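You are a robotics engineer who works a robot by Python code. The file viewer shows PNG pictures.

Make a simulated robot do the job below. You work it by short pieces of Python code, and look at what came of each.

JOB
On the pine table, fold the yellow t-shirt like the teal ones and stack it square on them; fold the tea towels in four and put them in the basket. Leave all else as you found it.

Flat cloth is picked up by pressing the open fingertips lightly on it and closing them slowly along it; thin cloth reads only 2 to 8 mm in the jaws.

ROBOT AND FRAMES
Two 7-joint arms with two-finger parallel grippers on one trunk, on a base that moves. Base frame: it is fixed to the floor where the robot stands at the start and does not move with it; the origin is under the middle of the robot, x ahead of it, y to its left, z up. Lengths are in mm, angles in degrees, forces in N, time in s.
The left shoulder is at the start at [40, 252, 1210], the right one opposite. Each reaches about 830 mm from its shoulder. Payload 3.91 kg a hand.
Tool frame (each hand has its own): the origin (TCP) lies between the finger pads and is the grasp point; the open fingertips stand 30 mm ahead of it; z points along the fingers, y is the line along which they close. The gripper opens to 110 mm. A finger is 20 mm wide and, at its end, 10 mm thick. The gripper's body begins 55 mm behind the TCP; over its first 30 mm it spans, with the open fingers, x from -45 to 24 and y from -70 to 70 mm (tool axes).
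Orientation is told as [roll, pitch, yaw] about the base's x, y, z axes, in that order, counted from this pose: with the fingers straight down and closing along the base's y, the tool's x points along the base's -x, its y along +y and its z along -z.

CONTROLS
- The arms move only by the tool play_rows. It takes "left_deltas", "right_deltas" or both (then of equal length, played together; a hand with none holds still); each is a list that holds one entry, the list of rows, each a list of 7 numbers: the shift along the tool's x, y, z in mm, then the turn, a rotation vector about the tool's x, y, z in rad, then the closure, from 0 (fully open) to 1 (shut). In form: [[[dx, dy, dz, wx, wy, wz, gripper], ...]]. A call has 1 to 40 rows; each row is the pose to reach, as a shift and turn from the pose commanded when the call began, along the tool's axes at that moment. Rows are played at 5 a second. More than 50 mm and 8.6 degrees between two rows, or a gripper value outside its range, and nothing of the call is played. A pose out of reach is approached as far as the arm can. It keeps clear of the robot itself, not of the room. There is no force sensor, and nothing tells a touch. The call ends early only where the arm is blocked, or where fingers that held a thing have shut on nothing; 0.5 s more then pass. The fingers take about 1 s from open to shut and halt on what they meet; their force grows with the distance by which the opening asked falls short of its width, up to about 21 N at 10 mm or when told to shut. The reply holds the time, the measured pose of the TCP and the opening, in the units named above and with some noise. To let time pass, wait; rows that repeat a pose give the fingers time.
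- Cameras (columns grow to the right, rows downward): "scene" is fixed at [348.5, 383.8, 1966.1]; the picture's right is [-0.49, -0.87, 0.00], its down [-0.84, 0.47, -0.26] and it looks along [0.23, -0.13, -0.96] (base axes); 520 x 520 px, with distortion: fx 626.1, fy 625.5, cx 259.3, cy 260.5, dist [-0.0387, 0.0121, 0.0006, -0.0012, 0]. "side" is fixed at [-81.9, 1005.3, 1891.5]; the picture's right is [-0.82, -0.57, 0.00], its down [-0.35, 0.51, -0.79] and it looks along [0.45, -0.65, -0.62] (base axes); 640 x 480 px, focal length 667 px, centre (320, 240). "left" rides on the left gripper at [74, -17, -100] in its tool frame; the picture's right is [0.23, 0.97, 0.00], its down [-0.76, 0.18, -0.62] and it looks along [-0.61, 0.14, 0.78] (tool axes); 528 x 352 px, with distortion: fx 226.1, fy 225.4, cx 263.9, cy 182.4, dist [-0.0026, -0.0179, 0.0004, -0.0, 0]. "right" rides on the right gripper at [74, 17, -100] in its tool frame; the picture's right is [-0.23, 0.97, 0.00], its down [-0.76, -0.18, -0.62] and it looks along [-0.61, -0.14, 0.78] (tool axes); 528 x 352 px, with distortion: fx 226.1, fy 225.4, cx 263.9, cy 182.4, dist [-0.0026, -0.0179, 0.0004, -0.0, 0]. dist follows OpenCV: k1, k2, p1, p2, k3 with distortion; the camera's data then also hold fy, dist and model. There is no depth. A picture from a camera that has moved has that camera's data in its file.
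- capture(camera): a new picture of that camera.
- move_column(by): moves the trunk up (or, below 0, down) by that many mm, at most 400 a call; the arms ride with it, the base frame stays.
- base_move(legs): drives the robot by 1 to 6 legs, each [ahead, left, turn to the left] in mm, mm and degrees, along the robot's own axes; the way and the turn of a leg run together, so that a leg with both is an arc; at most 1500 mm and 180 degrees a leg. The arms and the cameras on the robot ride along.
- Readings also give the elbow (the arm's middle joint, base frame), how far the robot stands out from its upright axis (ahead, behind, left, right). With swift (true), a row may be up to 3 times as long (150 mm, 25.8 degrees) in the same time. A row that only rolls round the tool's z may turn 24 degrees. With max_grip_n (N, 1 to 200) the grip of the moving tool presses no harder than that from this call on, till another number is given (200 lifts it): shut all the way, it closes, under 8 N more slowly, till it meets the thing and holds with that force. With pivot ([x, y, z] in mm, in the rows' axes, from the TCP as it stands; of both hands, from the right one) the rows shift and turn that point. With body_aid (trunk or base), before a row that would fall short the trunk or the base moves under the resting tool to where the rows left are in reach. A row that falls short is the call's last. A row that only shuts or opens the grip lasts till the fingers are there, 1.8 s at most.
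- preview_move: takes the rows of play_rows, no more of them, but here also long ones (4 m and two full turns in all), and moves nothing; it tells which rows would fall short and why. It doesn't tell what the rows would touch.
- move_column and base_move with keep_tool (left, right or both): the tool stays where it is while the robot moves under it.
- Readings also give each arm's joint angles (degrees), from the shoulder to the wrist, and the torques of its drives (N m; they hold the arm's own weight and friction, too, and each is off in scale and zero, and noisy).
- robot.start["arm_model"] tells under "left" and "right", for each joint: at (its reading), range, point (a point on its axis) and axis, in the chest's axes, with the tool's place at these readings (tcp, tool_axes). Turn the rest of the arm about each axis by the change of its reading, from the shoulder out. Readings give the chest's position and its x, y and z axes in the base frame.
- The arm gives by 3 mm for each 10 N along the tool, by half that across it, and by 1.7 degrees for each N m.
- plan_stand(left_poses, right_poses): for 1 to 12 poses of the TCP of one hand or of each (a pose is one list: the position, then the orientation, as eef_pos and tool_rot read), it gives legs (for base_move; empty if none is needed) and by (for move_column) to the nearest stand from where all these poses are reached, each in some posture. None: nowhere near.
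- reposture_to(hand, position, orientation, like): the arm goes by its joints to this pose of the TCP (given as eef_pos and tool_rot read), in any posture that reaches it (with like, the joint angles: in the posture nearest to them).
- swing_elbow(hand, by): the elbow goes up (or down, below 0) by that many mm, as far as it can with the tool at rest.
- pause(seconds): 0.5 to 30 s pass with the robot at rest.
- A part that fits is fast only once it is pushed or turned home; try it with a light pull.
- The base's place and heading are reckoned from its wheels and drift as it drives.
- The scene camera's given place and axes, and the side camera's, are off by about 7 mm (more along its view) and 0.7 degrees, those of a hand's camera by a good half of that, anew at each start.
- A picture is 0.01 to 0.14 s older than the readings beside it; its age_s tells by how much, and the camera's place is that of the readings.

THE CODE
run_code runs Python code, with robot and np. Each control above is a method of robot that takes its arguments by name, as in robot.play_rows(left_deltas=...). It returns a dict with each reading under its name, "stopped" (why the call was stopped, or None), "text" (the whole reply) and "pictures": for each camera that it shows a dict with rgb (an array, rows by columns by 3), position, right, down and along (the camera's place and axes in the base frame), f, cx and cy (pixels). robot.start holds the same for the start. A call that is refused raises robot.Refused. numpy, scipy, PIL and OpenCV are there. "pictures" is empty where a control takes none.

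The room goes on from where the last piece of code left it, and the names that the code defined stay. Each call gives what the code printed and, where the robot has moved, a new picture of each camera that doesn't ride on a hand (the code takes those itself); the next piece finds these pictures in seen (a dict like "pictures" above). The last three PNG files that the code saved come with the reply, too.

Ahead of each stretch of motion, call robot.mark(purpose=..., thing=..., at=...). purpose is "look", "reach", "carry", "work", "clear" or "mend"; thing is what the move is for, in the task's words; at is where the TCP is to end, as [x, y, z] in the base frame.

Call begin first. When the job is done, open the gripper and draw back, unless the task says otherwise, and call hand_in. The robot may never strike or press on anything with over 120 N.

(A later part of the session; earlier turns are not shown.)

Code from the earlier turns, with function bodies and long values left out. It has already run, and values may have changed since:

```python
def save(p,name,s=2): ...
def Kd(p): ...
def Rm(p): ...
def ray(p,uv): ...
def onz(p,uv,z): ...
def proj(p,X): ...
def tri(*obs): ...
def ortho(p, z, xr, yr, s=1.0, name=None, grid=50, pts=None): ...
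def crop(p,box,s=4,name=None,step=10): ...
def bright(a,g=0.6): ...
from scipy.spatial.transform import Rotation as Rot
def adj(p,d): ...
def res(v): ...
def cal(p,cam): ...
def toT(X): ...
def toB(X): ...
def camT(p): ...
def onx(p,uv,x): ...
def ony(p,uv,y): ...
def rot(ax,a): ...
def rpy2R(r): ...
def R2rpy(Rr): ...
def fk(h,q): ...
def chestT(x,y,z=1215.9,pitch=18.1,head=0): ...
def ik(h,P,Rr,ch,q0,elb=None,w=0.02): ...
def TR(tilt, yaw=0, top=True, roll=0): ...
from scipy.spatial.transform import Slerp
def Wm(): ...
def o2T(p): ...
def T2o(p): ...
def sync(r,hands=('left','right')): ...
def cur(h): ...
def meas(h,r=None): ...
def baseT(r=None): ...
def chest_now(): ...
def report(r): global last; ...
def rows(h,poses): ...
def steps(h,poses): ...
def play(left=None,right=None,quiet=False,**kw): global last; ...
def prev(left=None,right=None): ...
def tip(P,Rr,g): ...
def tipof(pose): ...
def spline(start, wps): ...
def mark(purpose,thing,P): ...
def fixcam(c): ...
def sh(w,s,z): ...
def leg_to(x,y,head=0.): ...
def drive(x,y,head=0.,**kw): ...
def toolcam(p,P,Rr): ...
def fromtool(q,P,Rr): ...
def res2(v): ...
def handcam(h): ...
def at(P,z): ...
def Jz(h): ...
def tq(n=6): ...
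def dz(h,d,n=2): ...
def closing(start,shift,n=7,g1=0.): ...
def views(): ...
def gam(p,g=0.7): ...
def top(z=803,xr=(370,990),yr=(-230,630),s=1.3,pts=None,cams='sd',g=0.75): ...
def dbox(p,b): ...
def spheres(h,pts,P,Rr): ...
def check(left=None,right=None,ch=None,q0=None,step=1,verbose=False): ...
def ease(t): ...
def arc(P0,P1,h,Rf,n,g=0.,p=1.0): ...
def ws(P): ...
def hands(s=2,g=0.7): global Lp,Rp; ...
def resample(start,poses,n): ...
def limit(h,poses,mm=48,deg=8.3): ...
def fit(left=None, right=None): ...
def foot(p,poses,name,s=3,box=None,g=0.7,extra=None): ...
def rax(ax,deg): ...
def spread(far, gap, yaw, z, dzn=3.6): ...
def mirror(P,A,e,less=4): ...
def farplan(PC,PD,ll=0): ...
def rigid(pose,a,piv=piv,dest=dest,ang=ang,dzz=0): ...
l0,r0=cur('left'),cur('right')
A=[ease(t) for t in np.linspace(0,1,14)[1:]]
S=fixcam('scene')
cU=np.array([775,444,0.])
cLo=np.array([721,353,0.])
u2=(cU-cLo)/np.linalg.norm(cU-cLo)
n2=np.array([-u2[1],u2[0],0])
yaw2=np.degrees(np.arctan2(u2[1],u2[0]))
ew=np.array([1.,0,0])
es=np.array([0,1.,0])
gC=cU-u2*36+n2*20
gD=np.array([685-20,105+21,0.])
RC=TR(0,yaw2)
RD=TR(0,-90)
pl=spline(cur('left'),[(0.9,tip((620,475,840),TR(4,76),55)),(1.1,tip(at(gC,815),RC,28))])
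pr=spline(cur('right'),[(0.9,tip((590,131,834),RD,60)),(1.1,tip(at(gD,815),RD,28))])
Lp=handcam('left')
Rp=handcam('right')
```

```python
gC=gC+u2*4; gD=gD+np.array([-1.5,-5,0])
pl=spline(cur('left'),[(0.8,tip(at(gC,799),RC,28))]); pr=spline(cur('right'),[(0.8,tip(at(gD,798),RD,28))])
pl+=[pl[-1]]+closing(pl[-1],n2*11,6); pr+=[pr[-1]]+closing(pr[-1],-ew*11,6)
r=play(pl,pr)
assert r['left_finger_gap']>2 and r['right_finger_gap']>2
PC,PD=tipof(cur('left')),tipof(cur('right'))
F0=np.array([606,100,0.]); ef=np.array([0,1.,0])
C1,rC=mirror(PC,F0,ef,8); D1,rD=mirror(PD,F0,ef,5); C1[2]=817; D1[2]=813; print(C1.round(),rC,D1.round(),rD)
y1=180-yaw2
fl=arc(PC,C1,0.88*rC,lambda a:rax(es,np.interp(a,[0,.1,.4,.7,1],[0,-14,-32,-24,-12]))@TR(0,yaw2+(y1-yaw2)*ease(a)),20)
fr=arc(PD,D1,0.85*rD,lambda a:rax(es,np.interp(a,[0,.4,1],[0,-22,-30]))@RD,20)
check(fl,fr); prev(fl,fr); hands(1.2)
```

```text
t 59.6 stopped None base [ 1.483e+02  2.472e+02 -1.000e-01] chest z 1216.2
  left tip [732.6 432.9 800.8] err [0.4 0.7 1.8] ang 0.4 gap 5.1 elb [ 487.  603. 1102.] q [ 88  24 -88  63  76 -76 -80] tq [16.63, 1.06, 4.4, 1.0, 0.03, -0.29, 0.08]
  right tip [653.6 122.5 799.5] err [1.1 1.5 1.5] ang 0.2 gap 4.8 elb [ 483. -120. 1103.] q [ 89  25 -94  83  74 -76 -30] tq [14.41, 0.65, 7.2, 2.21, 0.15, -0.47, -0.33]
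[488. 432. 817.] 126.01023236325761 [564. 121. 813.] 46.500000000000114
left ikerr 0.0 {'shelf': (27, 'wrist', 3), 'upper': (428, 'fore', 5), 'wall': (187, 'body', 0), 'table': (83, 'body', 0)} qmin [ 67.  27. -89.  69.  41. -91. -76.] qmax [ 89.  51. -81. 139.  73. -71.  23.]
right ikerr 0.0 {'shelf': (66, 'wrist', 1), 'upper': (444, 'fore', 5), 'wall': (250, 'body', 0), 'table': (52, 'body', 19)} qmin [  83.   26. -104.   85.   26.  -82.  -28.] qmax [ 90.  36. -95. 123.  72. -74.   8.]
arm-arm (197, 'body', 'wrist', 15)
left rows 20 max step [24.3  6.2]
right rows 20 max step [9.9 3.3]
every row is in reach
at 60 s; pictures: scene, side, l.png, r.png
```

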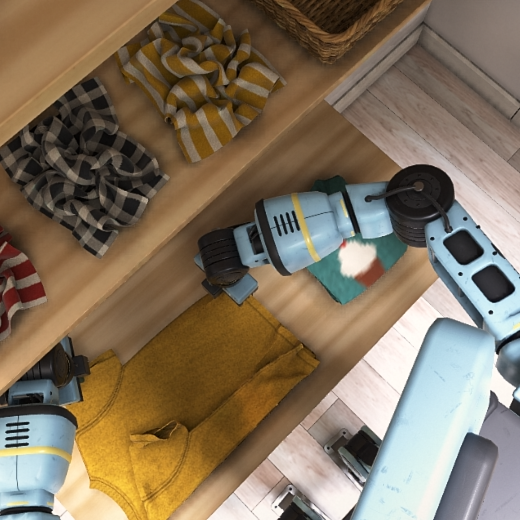

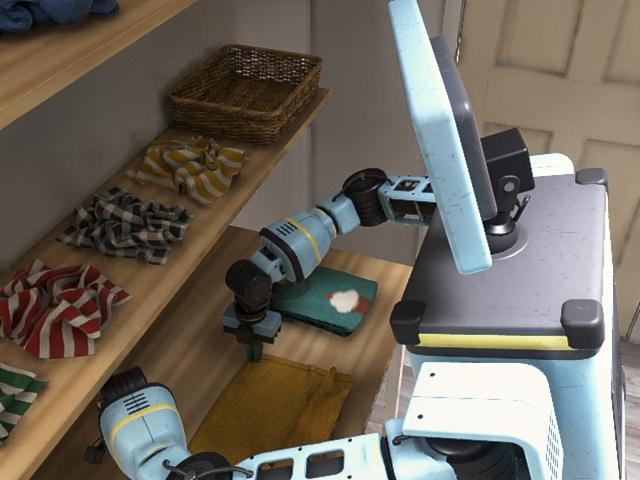

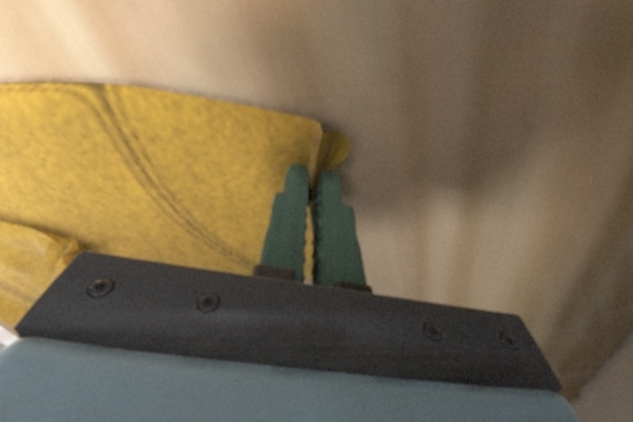

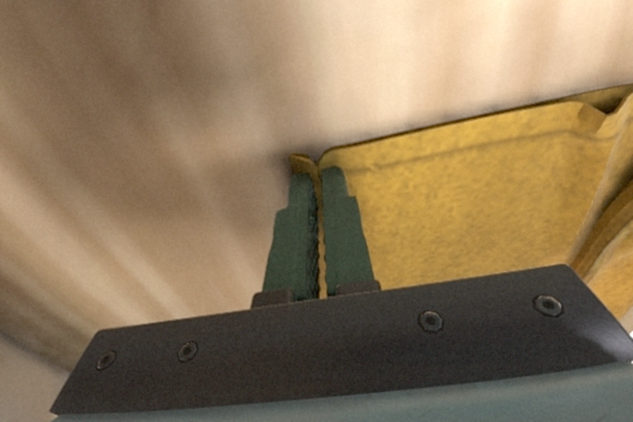

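```python
mark('work','yellow t-shirt',fl[-1][0])
r=play(fl,fr); hands(1.5)
S=fixcam('scene'); ortho(gam(S,0.6),806,(380,720),(50,600),2.2,'so.png',grid=50);
```

```text
t 64.0 stopped None base [ 1.483e+02  2.472e+02 -1.000e-01] chest z 1216.1
  left tip [488.4 433.6 817.3] err [0.4 1.3 0.3] ang 0.1 gap 4.8 elb [ 374.  733. 1062.] q [ 68  50 -85 132  42 -86  23] tq [9.83, 4.08, 4.78, 3.85, -0.26, 0.07, 0.08]
  right tip [564.7 122.7 813.4] err [0.3 1.7 0.4] ang 0.3 gap 2.4 elb [ 446. -176. 1084.] q [  84   35 -105  122   27  -81    8] tq [12.09, 1.01, 7.78, 4.25, -0.37, -0.23, -0.31]
at 64 s; pictures: scene, side, l.png, r.png, so.png
```

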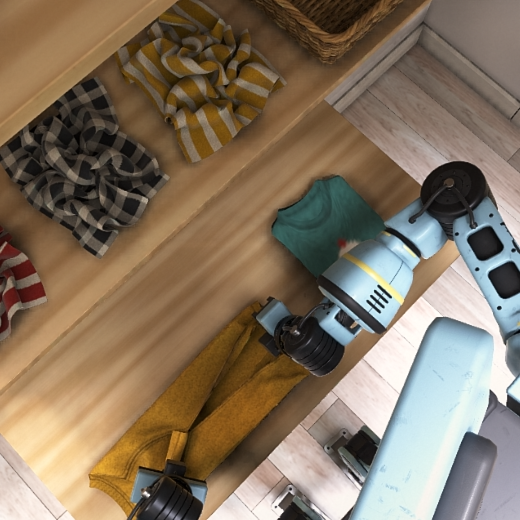

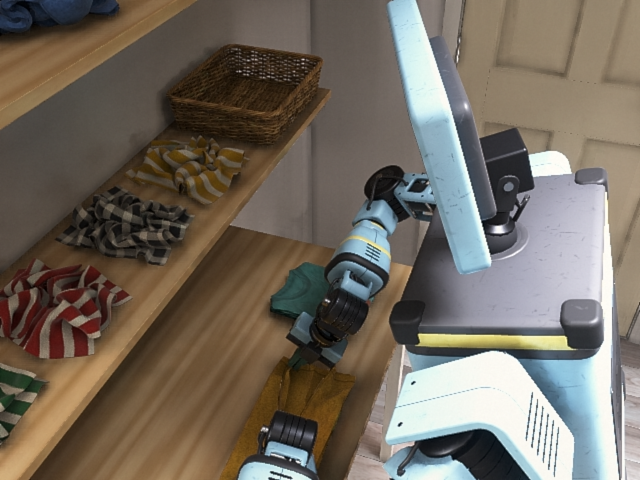

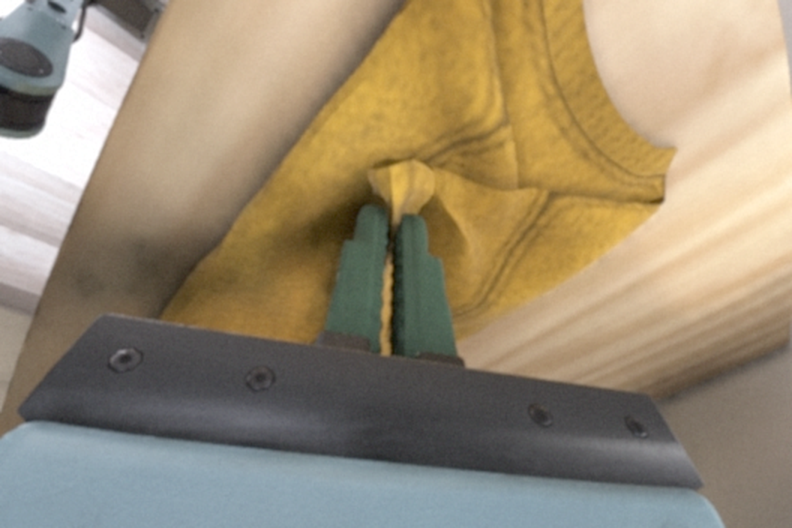

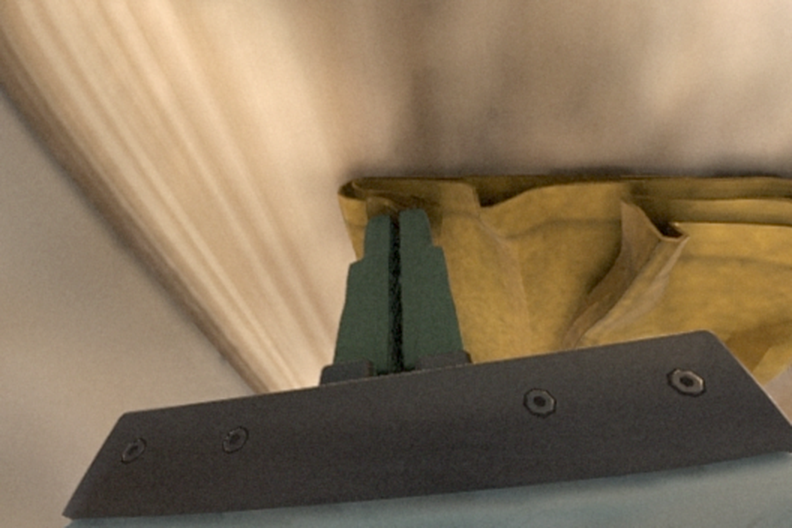

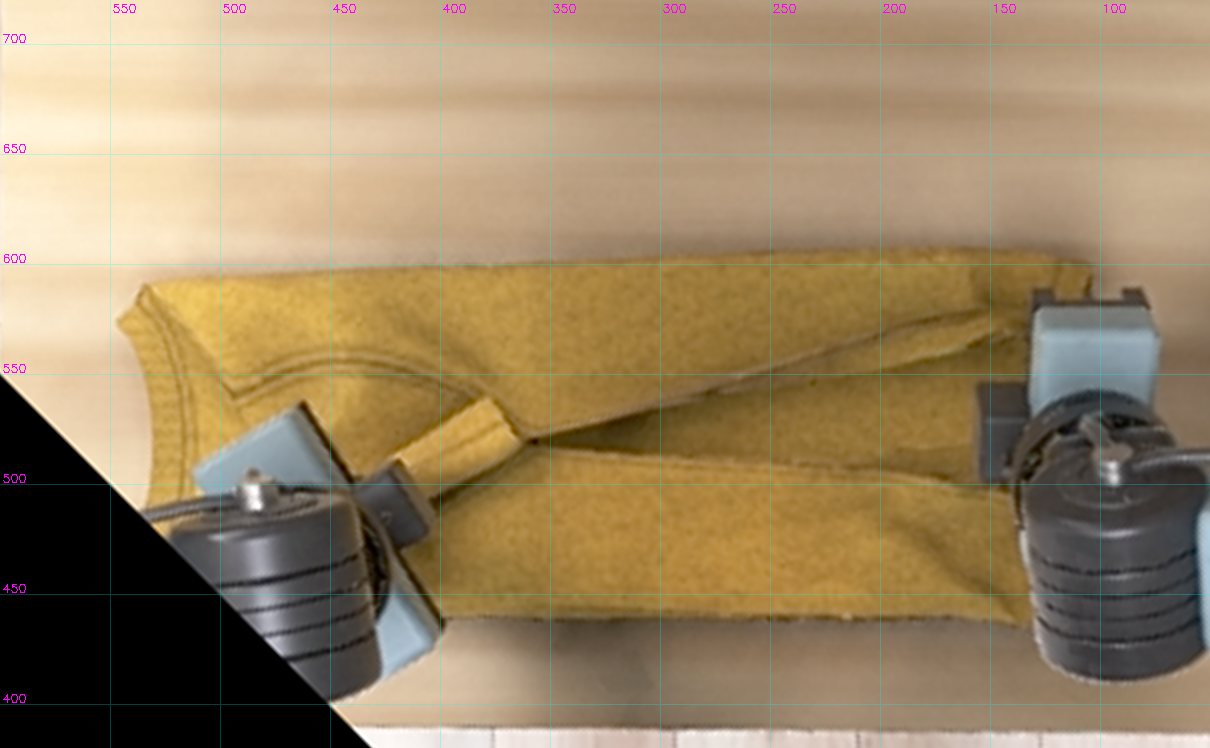

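```python
XF=615
aL=np.array([XF+2,436,803+120.]); aR=np.array([XF+2,121,803+43.])
eL=np.array([496,436,816.]); eR=np.array([573,121,812.])
def RLf(th,yaw): return rax(es,th)@TR(0,yaw)
def line(start,end,n,f=ease):
    sl=Slerp([0,1],Rot.from_matrix([start[1],end[1]])); a0,a1=tipof(start),tipof(end)
    return [tip(a0+(a1-a0)*f(t),sl(f(t)).as_matrix(),start[2]+(end[2]-start[2])*f(t)) for t in np.linspace(0,1,n+1)[1:]]
pl=line(cur('left'),tip(aL,RLf(-12,92),0),9); pr=line(cur('right'),tip(aR,RLf(-10,-90),0),9)
pl+=line(pl[-1],tip(eL,RLf(-14,y1),0),11); pr+=line(pr[-1],tip(eR,RLf(-30,-90),0),11)
check(pl,pr)
mark('mend','yellow t-shirt',pl[-1][0])
r=play(pl,pr); hands(1.5)
S=fixcam('scene'); ortho(gam(S,0.6),806,(380,720),(50,600),2.2,'so.png',grid=50);
```

```text
left ikerr 0.0 {'shelf': (67, 'body', 8), 'upper': (389, 'wrist', 8), 'wall': (307, 'body', 8), 'table': (81, 'body', 19)} qmin [ 68.  45. -85. 115.  40. -89. -20.] qmax [ 88.  51. -79. 132.  65. -85.  22.]
right ikerr 0.0 {'shelf': (83, 'wrist', 8), 'upper': (436, 'fore', 8), 'wall': (303, 'body', 8), 'table': (51, 'body', 19)} qmin [  83.   32. -104.  105.   27.  -81.  -14.] qmax [ 92.  35. -95. 122.  63. -77.   8.]
arm-arm (199, 'body', 'body', 0)
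t 68.5 stopped None base [ 1.483e+02  2.472e+02 -1.000e-01] chest z 1216.2
  left tip [496.6 437.2 815.8] err [ 0.6  1.1 -0.2] ang 0.3 gap 4.8 elb [ 372.  735. 1064.] q [ 69  51 -86 132  40 -85  23] tq [9.86, 3.21, 4.66, 3.92, -0.24, 0.05, 0.06]
  right tip [573.1 122.4 812.1] err [0.2 1.4 0.1] ang 0.3 gap 2.4 elb [ 450. -174. 1089.] q [  85   35 -105  121   28  -80    8] tq [11.87, 1.59, 7.81, 4.09, -0.36, -0.21, -0.3]
at 68 s; pictures: scene, side, l.png, r.png, so.png
```

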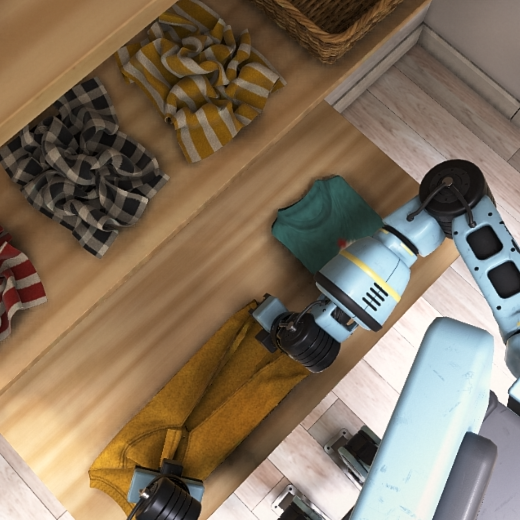

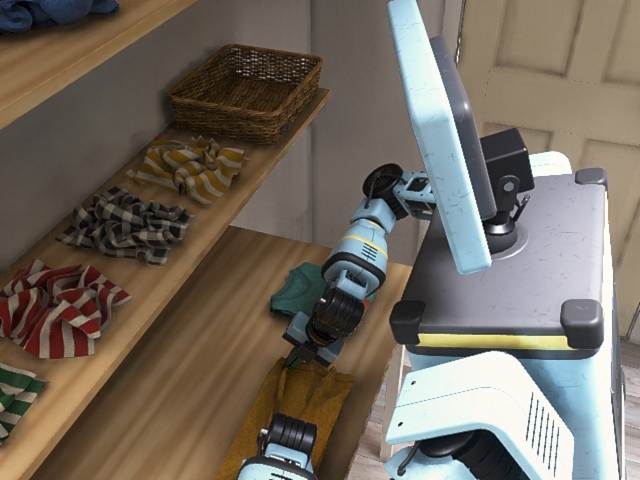

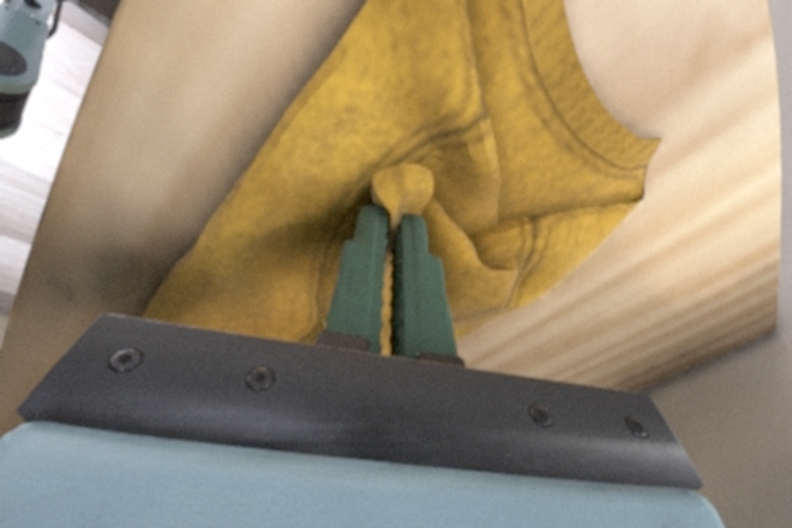

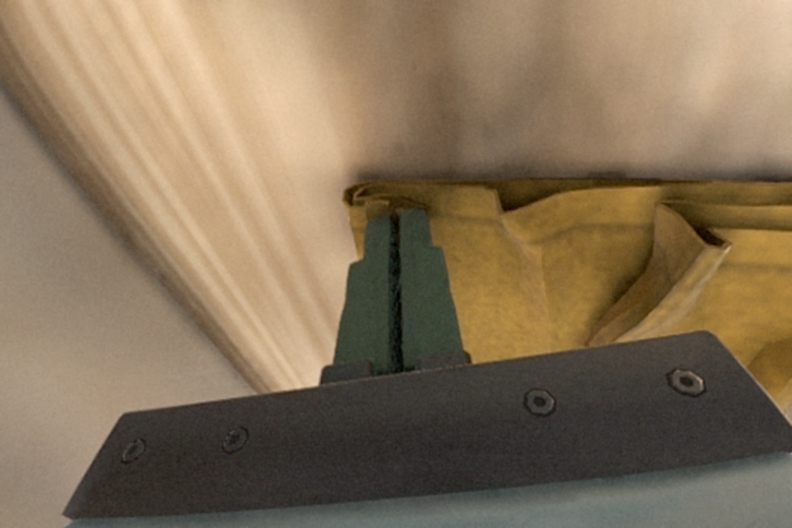

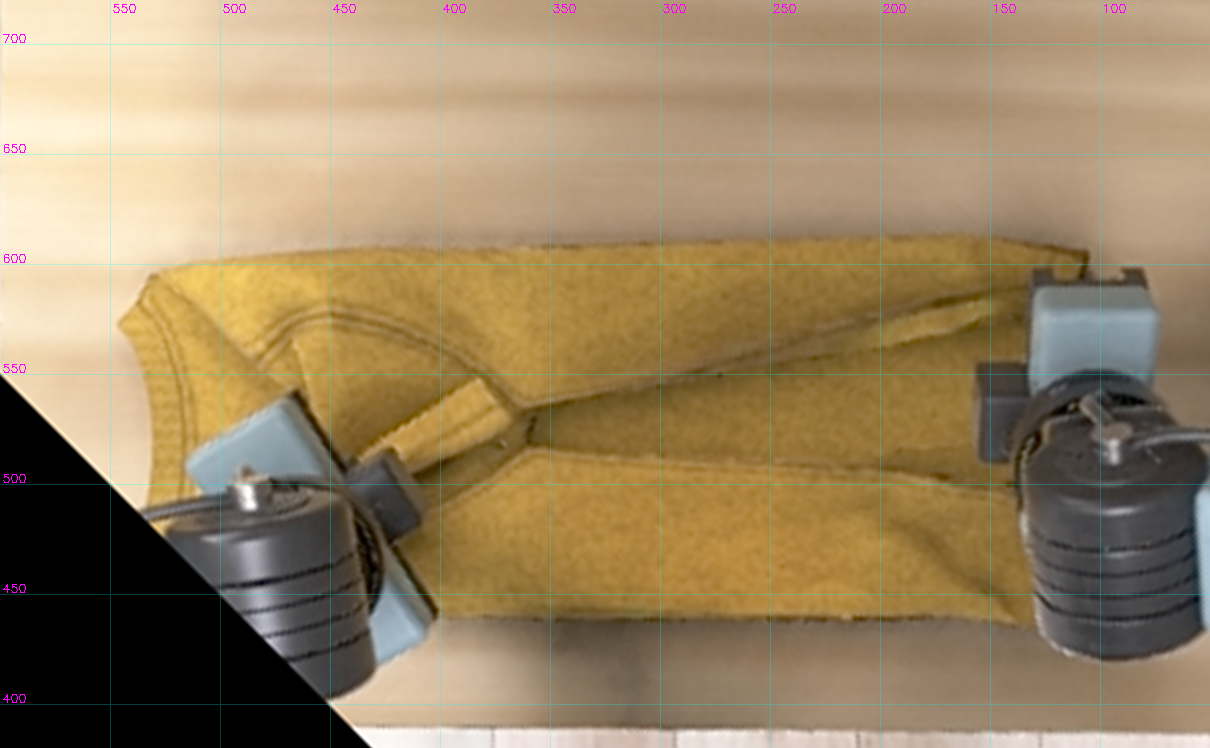

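```python
def RH(h,lean,roll=0,cam=None):
    # closing along y; lean: body toward the robot; roll: body toward +y
    return rax([1,0,0],-roll)@TR(lean,0,top=cam)
def halfplan(xl=590,xr=458,y0=135,y1=498,ll=0,lr=18,camr=False,rl=25,rr=0):
    ym=(y0+y1)/2; H=(y1-y0)/2
    out=[]
    for h,x,le,cam,ro in(('left',xl,ll,True,rl),('right',xr,lr,camr,rr)):
        s=tip((x,y0,803),RH(h,le,0,cam),0); a=tip((x,ym,806+H),RH(h,le,ro*0.3,cam),0); e=tip((x,y1,822),RH(h,le,ro,cam),0)
        out.append([s]+line(s,a,8)+line(a,e,8))
    return out
for by in(247,300,330):
  for bx in (148,110):
    for camr in(False,):
        fl,fr=halfplan(camr=camr,lr=12); print(bx,by,camr)
        check(fl,fr,ch=chestT(bx,by),q0={'left':[90,20,-95,80,80,-80,-120],'right':[90,30,-100,120,60,-80,80 if not camr else -80]})
```

```text
148 247 False
left ikerr 0.0 {'shelf': (1, 'cam', 8), 'upper': (319, 'wrist', 8), 'wall': (282, 'cam', 0), 'table': (69, 'body', 16)} qmin [  78.   -9.  -97.   64.   73.  -88. -146.] qmax [ 102.   60.  -83.  111.   92.  -58. -100.]
right ikerr 31.2 {'shelf': (127, 'fore', 8), 'upper': (397, 'fore', 8), 'wall': (410, 'fore', 8), 'table': (80, 'body', 0)} qmin [  71.  -23. -104.   74.   41. -107.   95.] qmax [ 96.  34. -82. 130.  70. -86. 112.]
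arm-arm (56, 'fore', 'wrist', 0)
110 247 False
left ikerr 0.0 {'shelf': (1, 'cam', 8), 'upper': (319, 'wrist', 8), 'wall': (282, 'cam', 0), 'table': (69, 'body', 16)} qmin [  79.  -12.  -96.   52.   76.  -88. -150.] qmax [ 103.   54.  -82.  102.   95.  -61. -107.]
right ikerr 31.5 {'shelf': (161, 'fore', 8), 'upper': (399, 'fore', 8), 'wall': (444, 'fore', 8), 'table': (80, 'body', 0)} qmin [  75.  -23. -102.   69.   44. -103.   92.] qmax [ 99.  34. -84. 124.  71. -82. 106.]
arm-arm (44, 'fore', 'wrist', 0)
148 300 False
left ikerr 0.0 {'shelf': (1, 'cam', 8), 'upper': (319, 'wrist', 8), 'wall': (282, 'cam', 0), 'table': (69, 'body', 16)} qmin [  79.  -20.  -97.   48.   75.  -88. -137.] qmax [102.  54. -83. 109.  87. -58. -99.]
right ikerr 0.0 {'shelf': (124, 'fore', 9), 'upper': (391, 'fore', 8), 'wall': (407, 'fore', 9), 'table': (80, 'body', 0)} qmin [  82.  -21. -105.   79.   40. -105.   97.] qmax [ 97.  45. -83. 136.  73. -81. 113.]
arm-arm (50, 'fore', 'wrist', 0)
110 300 False
left ikerr 8.1 {'shelf': (1, 'cam', 8), 'upper': (319, 'wrist', 8), 'wall': (282, 'cam', 0), 'table': (69, 'body', 16)} qmin [  73.  -23.  -90.   37.   70.  -93. -142.] qmax [  97.   48.  -74.  100.   86.  -65. -107.]
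right ikerr 0.0 {'shelf': (160, 'fore', 8), 'upper': (394, 'fore', 8), 'wall': (443, 'fore', 9), 'table': (80, 'body', 0)} qmin [  84.  -21. -103.   73.   45. -101.   92.] qmax [100.  44. -85. 129.  73. -78. 107.]
arm-arm (36, 'fore', 'wrist', 0)
148 330 False
left ikerr 14.5 {'shelf': (1, 'cam', 8), 'upper': (319, 'wrist', 8), 'wall': (282, 'cam', 0), 'table': (69, 'body', 16)} qmin [  71.  -23.  -90.   45.   66.  -95. -133.] qmax [ 95.  49. -73. 107.  81. -64. -99.]
right ikerr 0.0 {'shelf': (125, 'fore', 9), 'upper': (385, 'fore', 8), 'wall': (408, 'fore', 9), 'table': (80, 'body', 0)} qmin [  82.  -16. -106.   87.   40. -104.   93.] qmax [ 99.  51. -84. 138.  74. -78. 113.]
arm-arm (49, 'fore', 'wrist', 1)
110 330 False
left ikerr 29.3 {'shelf': (1, 'cam', 8), 'upper': (319, 'wrist', 8), 'wall': (282, 'cam', 0), 'table': (69, 'body', 16)} qmin [  75.  -23.  -90.   38.   69.  -92. -138.] qmax [  99.   45.  -76.   98.   85.  -64. -106.]
right ikerr 0.0 {'shelf': (162, 'fore', 10), 'upper': (390, 'fore', 8), 'wall': (445, 'fore', 10), 'table': (80, 'body', 0)} qmin [  84.  -15. -104.   81.   45.  -99.   88.] qmax [101.  50. -85. 132.  74. -76. 107.]
arm-arm (39, 'fore', 'wrist', 2)
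at 68 s; pictures: none, as the robot has not moved
```

```python
PLc,PRc=tipof(cur('left')),tipof(cur('right')); n2m=np.array([n2[0],-n2[1],0])
pl=spline(cur('left'),[(0.8,tip(PLc+n2m*10+[0,0,1],RLf(-8,y1),22)),(0.8,tip(PLc+n2m*20+[0,0,45],RLf(-2,y1-18),34))])
pr=spline(cur('right'),[(0.8,tip(PRc-ew*10+[0,0,2],RLf(-16,-90),22)),(0.8,tip(PRc-ew*24+[0,0,42],RLf(-8,-104),34))])
mark('clear','yellow t-shirt',pl[-1][0])
r=play(**fit(pl,pr)); hands(1.5)
S=fixcam('scene'); ortho(gam(S,0.6),806,(380,720),(50,600),2.2,'so.png',grid=50);
```

```text
t 70.4 stopped None base [ 1.483e+02  2.472e+02 -1.000e-01] chest z 1216.0
  left tip [478.7 427.  860.6] err [-0.   1.4 -0.4] ang 0.3 gap 32.6 elb [ 398.  727. 1088.] q [ 77  49 -82 132  62 -91   4] tq [11.41, 3.15, 5.64, 3.38, -0.09, -0.04, 0.15]
  right tip [548.8 122.4 854.4] err [-0.2  1.4  0.4] ang 0.1 gap 32.3 elb [ 459. -178. 1118.] q [ 90  35 -95 118  62 -83   9] tq [13.01, 0.73, 8.89, 2.95, -0.09, -0.2, -0.33]
at 71 s; pictures: scene, side, l.png, r.png, so.png
```

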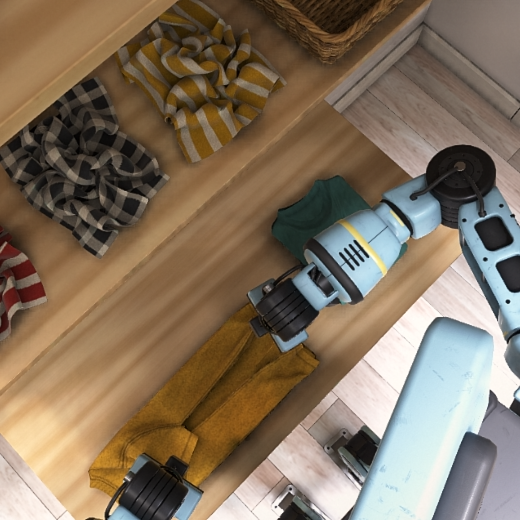

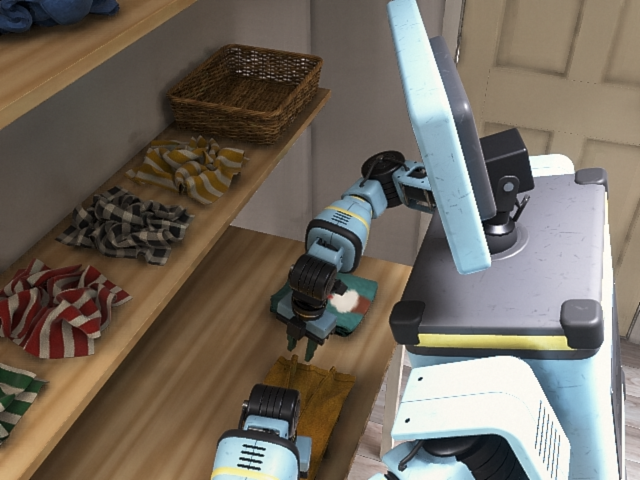

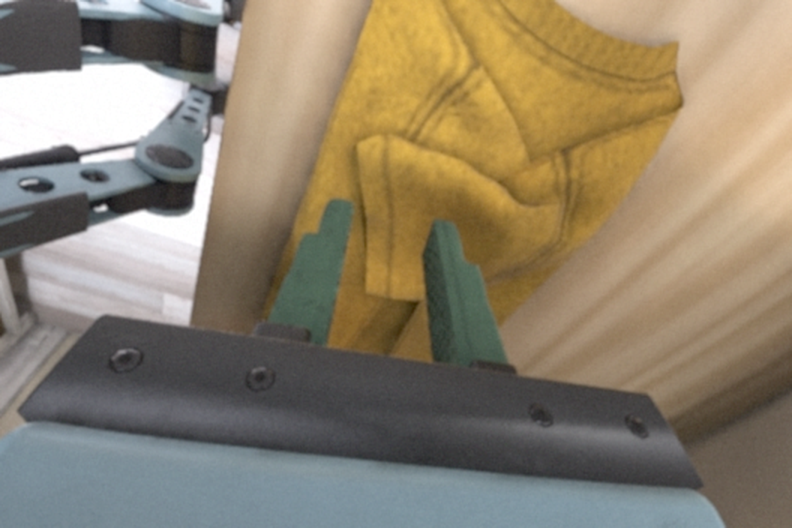

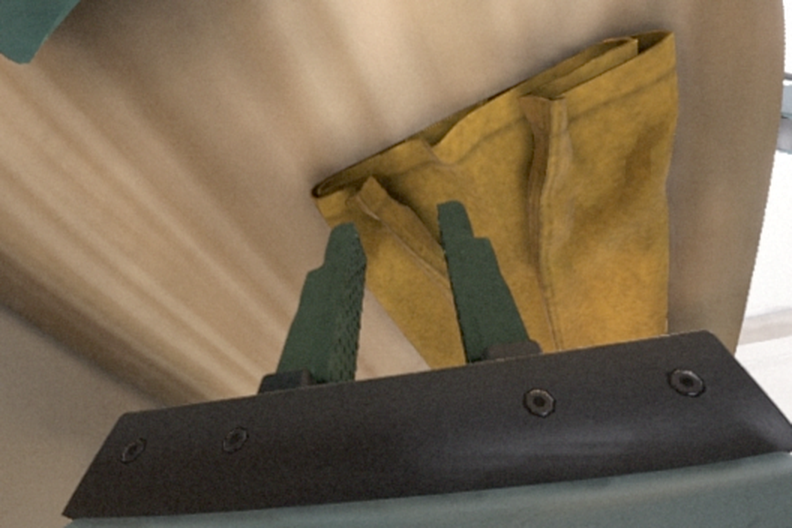

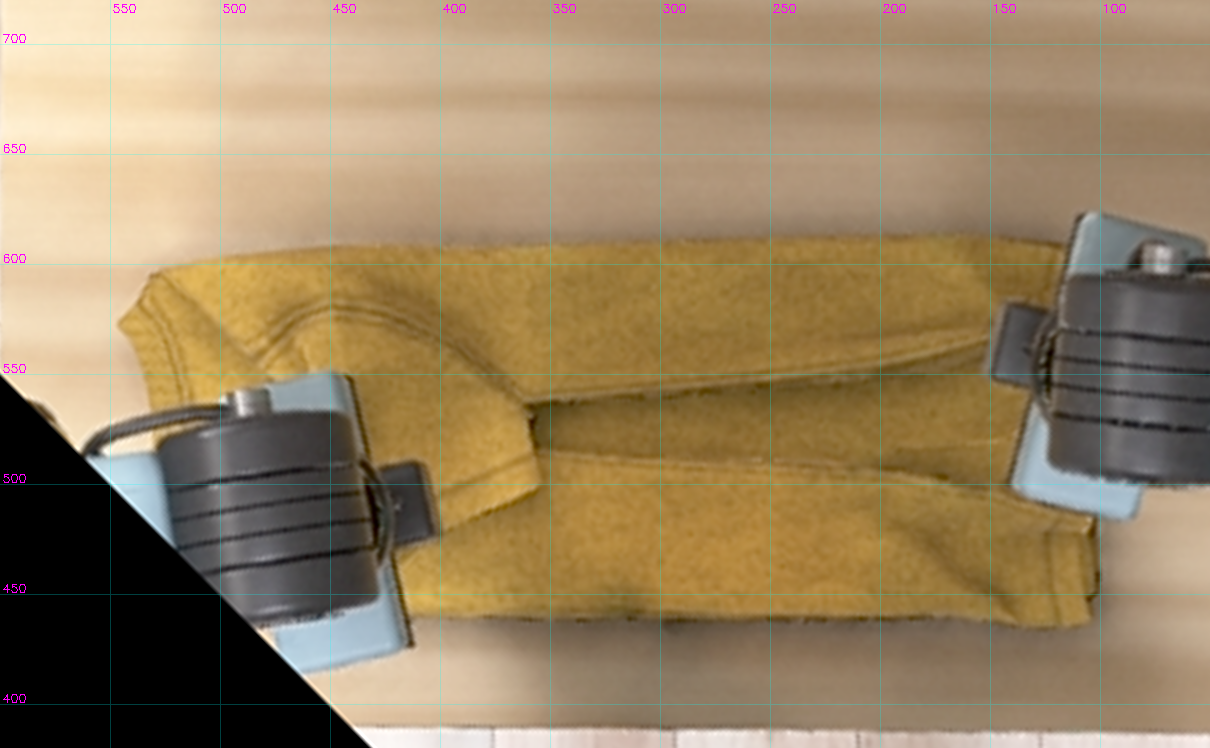

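```python
def shift(poses,d): return [(P+np.array([d[0],d[1],0.]),Rr,g) for P,Rr,g in poses]
fl,fr=halfplan(xl=586,xr=458,y0=138,y1=497,ll=10,lr=20,rl=25,rr=0)
b=baseT()
for bx,by in((148,247),(150,295),(175,297),(195,297),(175,310)):
    d=(b[0]-bx,b[1]-by); L_=shift(fl,d); R_=shift(fr,d)
    al=line(cur('left'),L_[0],10); ar=line(cur('right'),R_[0],10)
    print('---',bx,by); check(fl,fr,ch=chestT(bx,by),q0={'left':[90,20,-95,80,80,-80,-120],'right':[90,30,-100,120,60,-80,80]},step=2)
    prev(al+L_[1:],ar+R_[1:])
```

```text
--- 148 247
left ikerr 0.0 {'shelf': (28, 'cam', 8), 'upper': (338, 'wrist', 8), 'wall': (311, 'cam', 16), 'table': (66, 'body', 16)} qmin [  79.   -6.  -99.   75.   61.  -86. -135.] qmax [102.  64. -85. 119.  81. -46. -91.]
right ikerr 31.1 {'shelf': (135, 'fore', 8), 'upper': (422, 'fore', 8), 'wall': (418, 'fore', 8), 'table': (76, 'body', 0)} qmin [  65.  -23. -106.   77.   28. -114.   95.] qmax [ 91.  33. -82. 133.  60. -90. 113.]
arm-arm (52, 'body', 'body', 0)
left rows 26 max step [47.5 15.2]
right rows 26 max step [47.  11.4]
right hand would fall short: row 23, 24, 25, 26 (row 23: the arm would meet the robot's body; short by 34.0 mm and 0.0 degrees; no clear posture reaches the last pose from here; it does with the base 0.0 mm ahead and 200.0 to the left; with body_aid the robot looks for a place from which the rows are in reach)
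--- 150 295
left ikerr 0.0 {'shelf': (28, 'cam', 8), 'upper': (338, 'wrist', 8), 'wall': (311, 'cam', 16), 'table': (66, 'body', 16)} qmin [  80.  -15. -100.   63.   63.  -86. -125.] qmax [102.  59. -85. 118.  76. -47. -89.]
right ikerr 0.0 {'shelf': (128, 'fore', 8), 'upper': (418, 'fore', 8), 'wall': (411, 'fore', 8), 'table': (76, 'body', 0)} qmin [  78.  -22. -107.   81.   28. -114.  102.] qmax [ 92.  43. -83. 138.  62. -86. 115.]
arm-arm (52, 'body', 'body', 0)
left rows 26 max step [52.7 15.2]
right rows 26 max step [47.  11.4]
right hand would fall short: row 24, 25, 26 (row 24: the arm would meet the robot's body; short by 10.0 mm and 0.0 degrees; no clear posture reaches the last pose from here; it does with the base 71.0 mm ahead and 71.0 to the left; it does with the tool turned by [25.0, -15.0, 7.0] degrees about the base axes; with body_aid the robot looks for a place from which the rows are in reach)
--- 175 297
left ikerr 0.0 {'shelf': (28, 'cam', 8), 'upper': (338, 'wrist', 8), 'wall': (311, 'cam', 16), 'table': (66, 'body', 16)} qmin [  79.  -15. -100.   69.   62.  -88. -121.] qmax [101.  61. -85. 123.  75. -47. -85.]
right ikerr 0.0 {'shelf': (103, 'fore', 8), 'upper': (408, 'fore', 8), 'wall': (386, 'fore', 8), 'table': (76, 'body', 0)} qmin [  76.  -23. -109.   84.   24. -115.  104.] qmax [ 93.  43. -84. 141.  64. -89. 120.]
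arm-arm (46, 'wrist', 'fore', 3)
left rows 26 max step [52.  15.2]
right rows 26 max step [47.  11.4]
right hand would fall short: row 24, 25, 26 (row 24: the arm would meet the robot's body; short by 10.0 mm and 0.0 degrees; no clear posture reaches the last pose from here; it does with the base 71.0 mm ahead and 71.0 to the left; it does with the tool turned by [14.0, 4.0, 5.0] degrees about the base axes; with body_aid the robot looks for a place from which the rows are in reach)
--- 195 297
left ikerr 0.0 {'shelf': (28, 'cam', 8), 'upper': (338, 'wrist', 8), 'wall': (311, 'cam', 16), 'table': (66, 'body', 16)} qmin [  78.  -14. -100.   73.   60.  -90. -118.] qmax [100.  63. -84. 127.  75. -46. -82.]
right ikerr 0.0 {'shelf': (82, 'fore', 8), 'upper': (396, 'fore', 8), 'wall': (365, 'fore', 8), 'table': (76, 'body', 0)} qmin [  74.  -23. -110.   86.   22. -115.  106.] qmax [ 94.  43. -86. 144.  66. -91. 126.]
arm-arm (39, 'wrist', 'fore', 3)
left rows 26 max step [51.5 15.2]
right rows 26 max step [47.  11.4]
right hand would fall short: row 24, 25, 26 (row 24: the arm would meet the robot's body; short by 28.0 mm and 0.0 degrees; no clear posture reaches the last pose from here; it does with the base 0.0 mm ahead and 100.0 to the left; it does with the tool turned by [7.0, 13.0, 4.0] degrees about the base axes; with body_aid the robot looks for a place from which the rows are in reach)
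--- 175 310
left ikerr 0.0 {'shelf': (28, 'cam', 8), 'upper': (338, 'wrist', 8), 'wall': (311, 'cam', 16), 'table': (66, 'body', 16)} qmin [  80.  -17. -100.   65.   62.  -88. -118.] qmax [102.  59. -85. 123.  75. -47. -85.]
right ikerr 0.0 {'shelf': (102, 'fore', 8), 'upper': (408, 'fore', 8), 'wall': (385, 'fore', 8), 'table': (76, 'body', 0)} qmin [  76.  -21. -109.   88.   24. -115.  103.] qmax [ 93.  46. -84. 143.  64. -87. 121.]
arm-arm (46, 'wrist', 'fore', 4)
left rows 26 max step [53.9 15.2]
right rows 26 max step [47.  11.4]
right hand would fall short: row 25, 26 (row 25: the arm would meet the robot's body; short by 18.0 mm and 0.0 degrees; no clear posture reaches the last pose from here; it does with the base 71.0 mm ahead and 71.0 to the left; it does with the tool turned by [14.0, 4.0, 5.0] degrees about the base axes; with body_aid the robot looks for a place from which the rows are in reach)
at 71 s; pictures: scene, side
```

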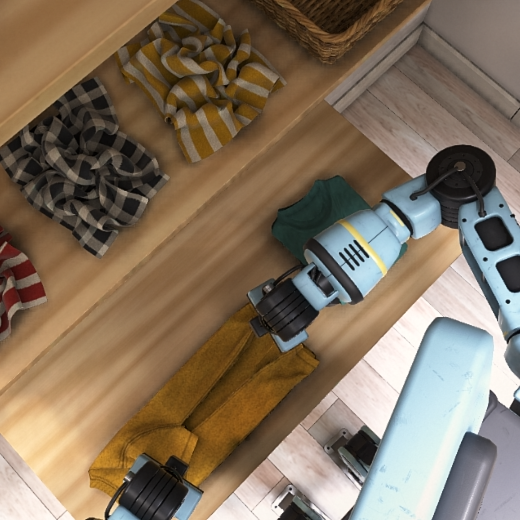

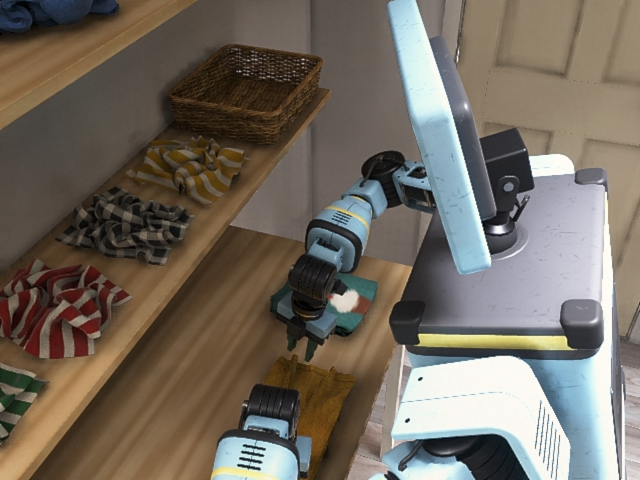

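```python
def asif(poses,stand):
    # poses as they would lie if the robot stood at stand=(x,y,heading), expressed for the present stand
    b=baseT(); Rr=rot('z',b[2]-stand[2])
    return [(Rr@(P-[stand[0],stand[1],0])+[b[0],b[1],0],Rr@Ro,g) for P,Ro,g in poses]
def prev_at(stand,left=None,right=None,n=8):
    P={}
    for h,p in(('left',left),('right',right)):
        if p is not None:
            q=asif(p,stand); P[h]=line(cur(h),q[0],n)+q[1:]
    m=max(len(p) for p in P.values())
    for h in P: P[h]+=[P[h][-1]]*(m-len(P[h]))
    k=int(np.ceil(m/40)); idx=list(range(m-1,-1,-k))[::-1]
    return robot.preview_move(**{h+'_deltas':rows(h,[P[h][i] for i in idx]) for h in P})['text'][:230]
for st,ll,lr,rr in(((150,305,0),6,8,-8),((150,315,0),6,10,0),((130,305,0),8,10,-8),((150,325,0),8,12,0),((130,350,-6),8,10,0),((110,400,-14),8,8,0),((130,400,-14),8,4,0),((110,420,-14),8,8,10)):
    fl,fr=halfplan(xl=586,xr=458,y0=138,y1=497,ll=ll,lr=lr,rl=25,rr=rr)
    print('---',st,ll,lr,rr); check(fl,fr,ch=chestT(st[0],st[1],head=st[2]),q0={'left':[90,20,-95,80,80,-80,-120],'right':[90,30,-100,120,60,-80,80]},step=2)
    print(prev_at(st,fl,fr))
```

```text
--- (150, 305, 0) 6 8 -8
left ikerr 0.0 {'shelf': (18, 'cam', 8), 'upper': (330, 'wrist', 8), 'wall': (301, 'cam', 16), 'table': (68, 'body', 16)} qmin [  80.  -18.  -99.   57.   68.  -87. -128.] qmax [102.  56. -85. 115.  80. -51. -93.]
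right ikerr 0.0 {'shelf': (122, 'fore', 8), 'upper': (383, 'fore', 8), 'wall': (405, 'fore', 8), 'table': (80, 'body', 0)} qmin [  83.  -14. -104.   87.   46. -100.   94.] qmax [ 99.  45. -84. 134.  77. -80. 112.]
arm-arm (24, 'fore', 'wrist', 0)
every row is in reach
--- (150, 315, 0) 6 10 0
left ikerr 0.0 {'shelf': (18, 'cam', 8), 'upper': (330, 'wrist', 8), 'wall': (301, 'cam', 16), 'table': (68, 'body', 16)} qmin [  80.  -21.  -99.   53.   69.  -87. -126.] qmax [102.  55. -85. 114.  80. -51. -93.]
right ikerr 0.0 {'shelf': (122, 'fore', 8), 'upper': (383, 'fore', 8), 'wall': (405, 'fore', 8), 'table': (80, 'body', 0)} qmin [  82.  -18. -105.   83.   43. -103.   94.] qmax [ 99.  47. -84. 135.  76. -80. 113.]
arm-arm (29, 'fore', 'wrist', 0)
left hand would fall short: row 8 (row 8: the arm would meet the robot's body; short by 4.0 mm and 1.0 degrees; another posture of the arm reaches the last pose; with body_aid the robot looks for a place from which the rows are in
--- (130, 305, 0) 8 10 -8
left ikerr 0.0 {'shelf': (23, 'cam', 8), 'upper': (334, 'wrist', 8), 'wall': (306, 'cam', 16), 'table': (67, 'body', 16)} qmin [  81.  -19.  -99.   53.   68.  -85. -128.] qmax [103.  55. -86. 112.  79. -50. -95.]
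right ikerr 0.0 {'shelf': (142, 'fore', 8), 'upper': (389, 'fore', 8), 'wall': (425, 'fore', 8), 'table': (80, 'body', 0)} qmin [  83.  -14. -104.   85.   46.  -99.   93.] qmax [ 99.  45. -84. 132.  75. -79. 109.]
arm-arm (20, 'fore', 'wrist', 0)
every row is in reach
--- (150, 325, 0) 8 12 0
left ikerr 0.0 {'shelf': (23, 'cam', 8), 'upper': (334, 'wrist', 8), 'wall': (306, 'cam', 16), 'table': (67, 'body', 16)} qmin [  81.  -22. -100.   52.   67.  -86. -122.] qmax [103.  54. -86. 115.  78. -50. -91.]
right ikerr 0.0 {'shelf': (123, 'fore', 8), 'upper': (386, 'fore', 8), 'wall': (406, 'fore', 8), 'table': (80, 'body', 0)} qmin [  82.  -17. -106.   86.   40. -104.   94.] qmax [ 98.  49. -84. 137.  74. -79. 113.]
arm-arm (29, 'fore', 'wrist', 0)
left hand would fall short: row 8, 9 (row 8: the arm would meet the robot's body; short by 11.0 mm and 3.0 degrees; another posture of the arm reaches the last pose; with body_aid the robot looks for a place from which the rows ar
--- (130, 350, -6) 8 10 0
left ikerr 0.0 {'shelf': (23, 'cam', 8), 'upper': (334, 'wrist', 8), 'wall': (306, 'cam', 16), 'table': (67, 'body', 16)} qmin [  82.  -21.  -99.   46.   69.  -86. -116.] qmax [104.  57. -86. 115.  79. -48. -89.]
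right ikerr 0.0 {'shelf': (171, 'fore', 10), 'upper': (393, 'fore', 8), 'wall': (453, 'fore', 10), 'table': (80, 'body', 0)} qmin [  86.  -18. -104.   84.   48.  -98.   83.] qmax [102.  46. -86. 131.  76. -75. 104.]
arm-arm (21, 'fore', 'wrist', 0)
left hand would fall short: row 8 (row 8: the arm would meet the robot's body; short by 5.0 mm and 1.0 degrees; another posture of the arm reaches the last pose; with body_aid the robot looks for a place from which the rows are in
--- (110, 400, -14) 8 8 0
left ikerr 3.5 {'shelf': (23, 'cam', 8), 'upper': (334, 'wrist', 8), 'wall': (306, 'cam', 16), 'table': (67, 'body', 16)} qmin [  72.  -23.  -90.   33.   63.  -92. -108.] qmax [ 97.  59. -78. 116.  73. -51. -88.]
right ikerr 0.0 {'shelf': (211, 'body', 8), 'upper': (396, 'wrist', 8), 'wall': (492, 'body', 0), 'table': (80, 'body', 0)} qmin [  88.  -17. -103.   84.   58.  -92.   67.] qmax [105.  43. -88. 122.  80. -71.  93.]
arm-arm (11, 'fore', 'wrist', 0)
left hand would fall short: row 8, 9 (row 8: the arm would meet the robot's body; short by 12.0 mm and 3.0 degrees; another posture of the arm reaches the last pose; with body_aid the robot looks for a place from which the rows ar
--- (130, 400, -14) 8 4 0
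left ikerr 0.0 {'shelf': (23, 'cam', 8), 'upper': (331, 'fore', 8), 'wall': (306, 'cam', 16), 'table': (67, 'body', 16)} qmin [  82.  -22.  -98.   39.   62.  -86. -101.] qmax [104.  61. -87. 120.  78. -46. -83.]
right ikerr 0.0 {'shelf': (200, 'fore', 12), 'upper': (385, 'wrist', 8), 'wall': (483, 'fore', 12), 'table': (80, 'body', 0)} qmin [  88.  -16. -103.   85.   61.  -93.   66.] qmax [105.  44. -88. 123.  84. -73.  93.]
arm-arm (3, 'fore', 'wrist', 0)
left hand would fall short: row 8 (row 8: the arm would meet the robot's body; short by 6.0 mm and 1.0 degrees; another posture of the arm reaches the last pose; with body_aid the robot looks for a place from which the rows are in
--- (110, 420, -14) 8 8 10
left ikerr 18.8 {'shelf': (23, 'cam', 8), 'upper': (334, 'wrist', 8), 'wall': (306, 'cam', 16), 'table': (67, 'body', 16)} qmin [  72.  -23.  -90.   34.   62.  -93. -106.] qmax [ 97.  56. -78. 115.  72. -53. -88.]
right ikerr 0.0 {'shelf': (211, 'body', 8), 'upper': (396, 'wrist', 8), 'wall': (492, 'body', 0), 'table': (80, 'body', 0)} qmin [  89.  -20. -106.   79.   58.  -94.   64.] qmax [106.  46. -89. 123.  80. -69.  93.]
arm-arm (12, 'wrist', 'wrist', 0)
left hand would fall short: row 7, 8, 9 (row 7: the arm would meet the robot's body; short by 14.0 mm and 3.0 degrees; another posture of the arm reaches the last pose; with body_aid the robot looks for a place from which the rows
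at 71 s; pictures: scene, side
```

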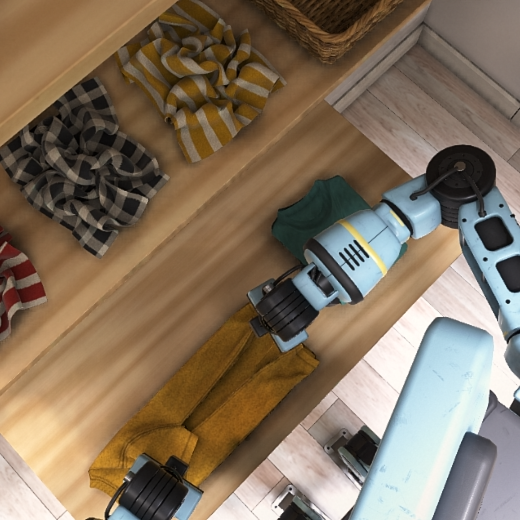

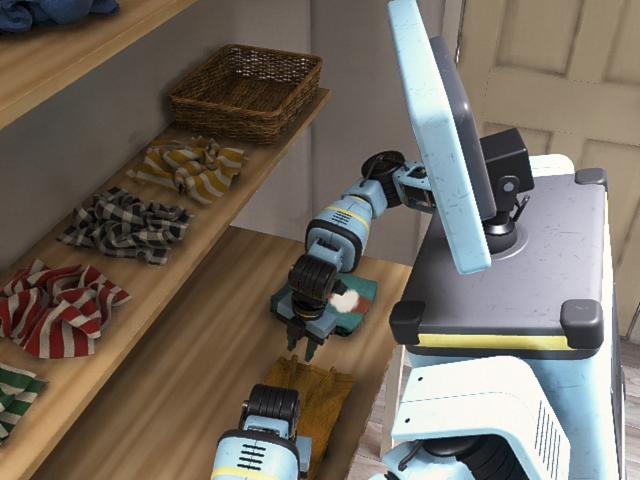

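```python
gL=np.array([589,129,0.]); gR=np.array([461,129,0.])
RLh=RH('left',6,0,True); RRh=RH('right',15,0,False)
pl=spline(cur('left'),[(1.5,tip((560,290,872),TR(4,50),36)),(1.7,tip(at(gL,828),RLh,36))])
pr=spline(cur('right'),[(1.2,tip((490,120,856),TR(8,0)@np.eye(3) if False else rot('y',-10)@TR(0,-148),36)),(1.2,tip(at(gR,830),RRh,36))])
Q=fit(pl,pr); check(**Q); prev(**Q)
```

```text
left ikerr 0.0 {'shelf': (95, 'wrist', 10), 'upper': (436, 'fore', 9), 'wall': (298, 'cam', 18), 'table': (103, 'body', 18)} qmin [ 77.  -7. -96.  73.  62. -93. -97.] qmax [ 90.  48. -83. 131.  68. -81.   3.]
right ikerr 0.0 {'shelf': (138, 'wrist', 0), 'upper': (447, 'fore', 0), 'wall': (368, 'body', 0), 'table': (106, 'body', 18)} qmin [ 70.  36. -95. 119.  37. -97.  11.] qmax [ 90.  38. -89. 134.  61. -83.  94.]
arm-arm (42, 'body', 'body', 14)
left rows 19 max step [24.   7.9]
right rows 19 max step [11.3  8.1]
every row is in reach
at 71 s; pictures: scene, side
```

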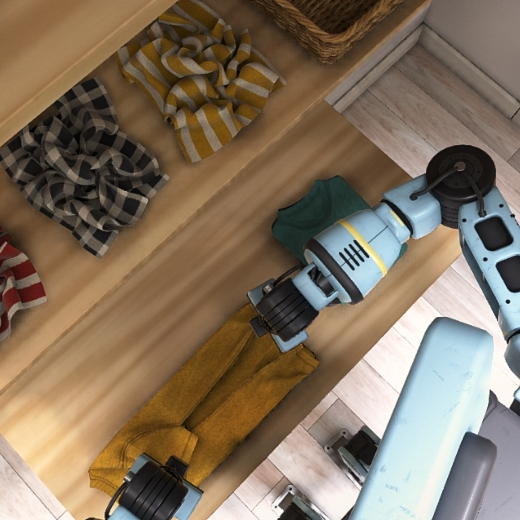

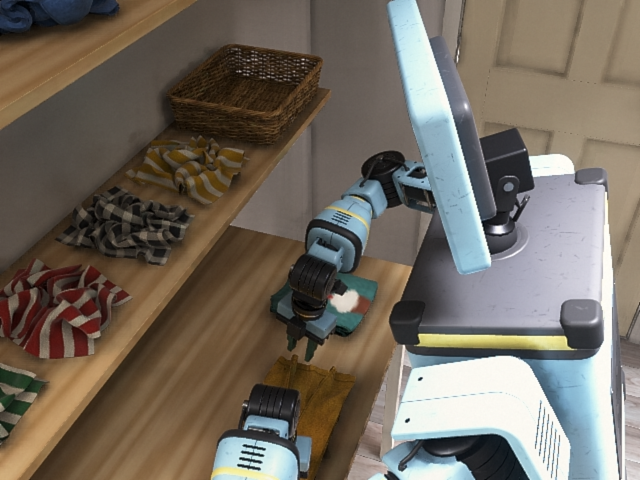

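```python
mark('reach','yellow t-shirt',pl[-1][0])
r=play(**Q)
Lp=handcam('left'); Rp=handcam('right')
foot(Lp,[tip(at(gL,805),RLh,36)],'l.png',4,(130,40,420,250)); foot(Rp,[tip(at(gR,805),RRh,36)],'r.png',4,(130,40,420,250))
```

```text
t 75.1 stopped None base [ 1.483e+02  2.472e+02 -1.000e-01] chest z 1215.7
  left tip [588.8 129.5 827.3] err [-0.2  0.4 -0.7] ang 0.1 gap 35.7 elb [ 497.  426. 1100.] q [ 89  -7 -96  73  67 -81 -97] tq [16.44, -2.58, 6.63, 2.36, -0.17, 0.07, 0.14]
  right tip [461.8 130.1 830. ] err [0.9 1.1 0. ] ang 0.3 gap 35.4 elb [ 412. -178. 1032.] q [ 70  36 -89 134  38 -97  94] tq [9.92, 1.59, 6.86, 5.35, -0.25, -0.13, -0.3]
at 75 s; pictures: scene, side, l.png, r.png
```

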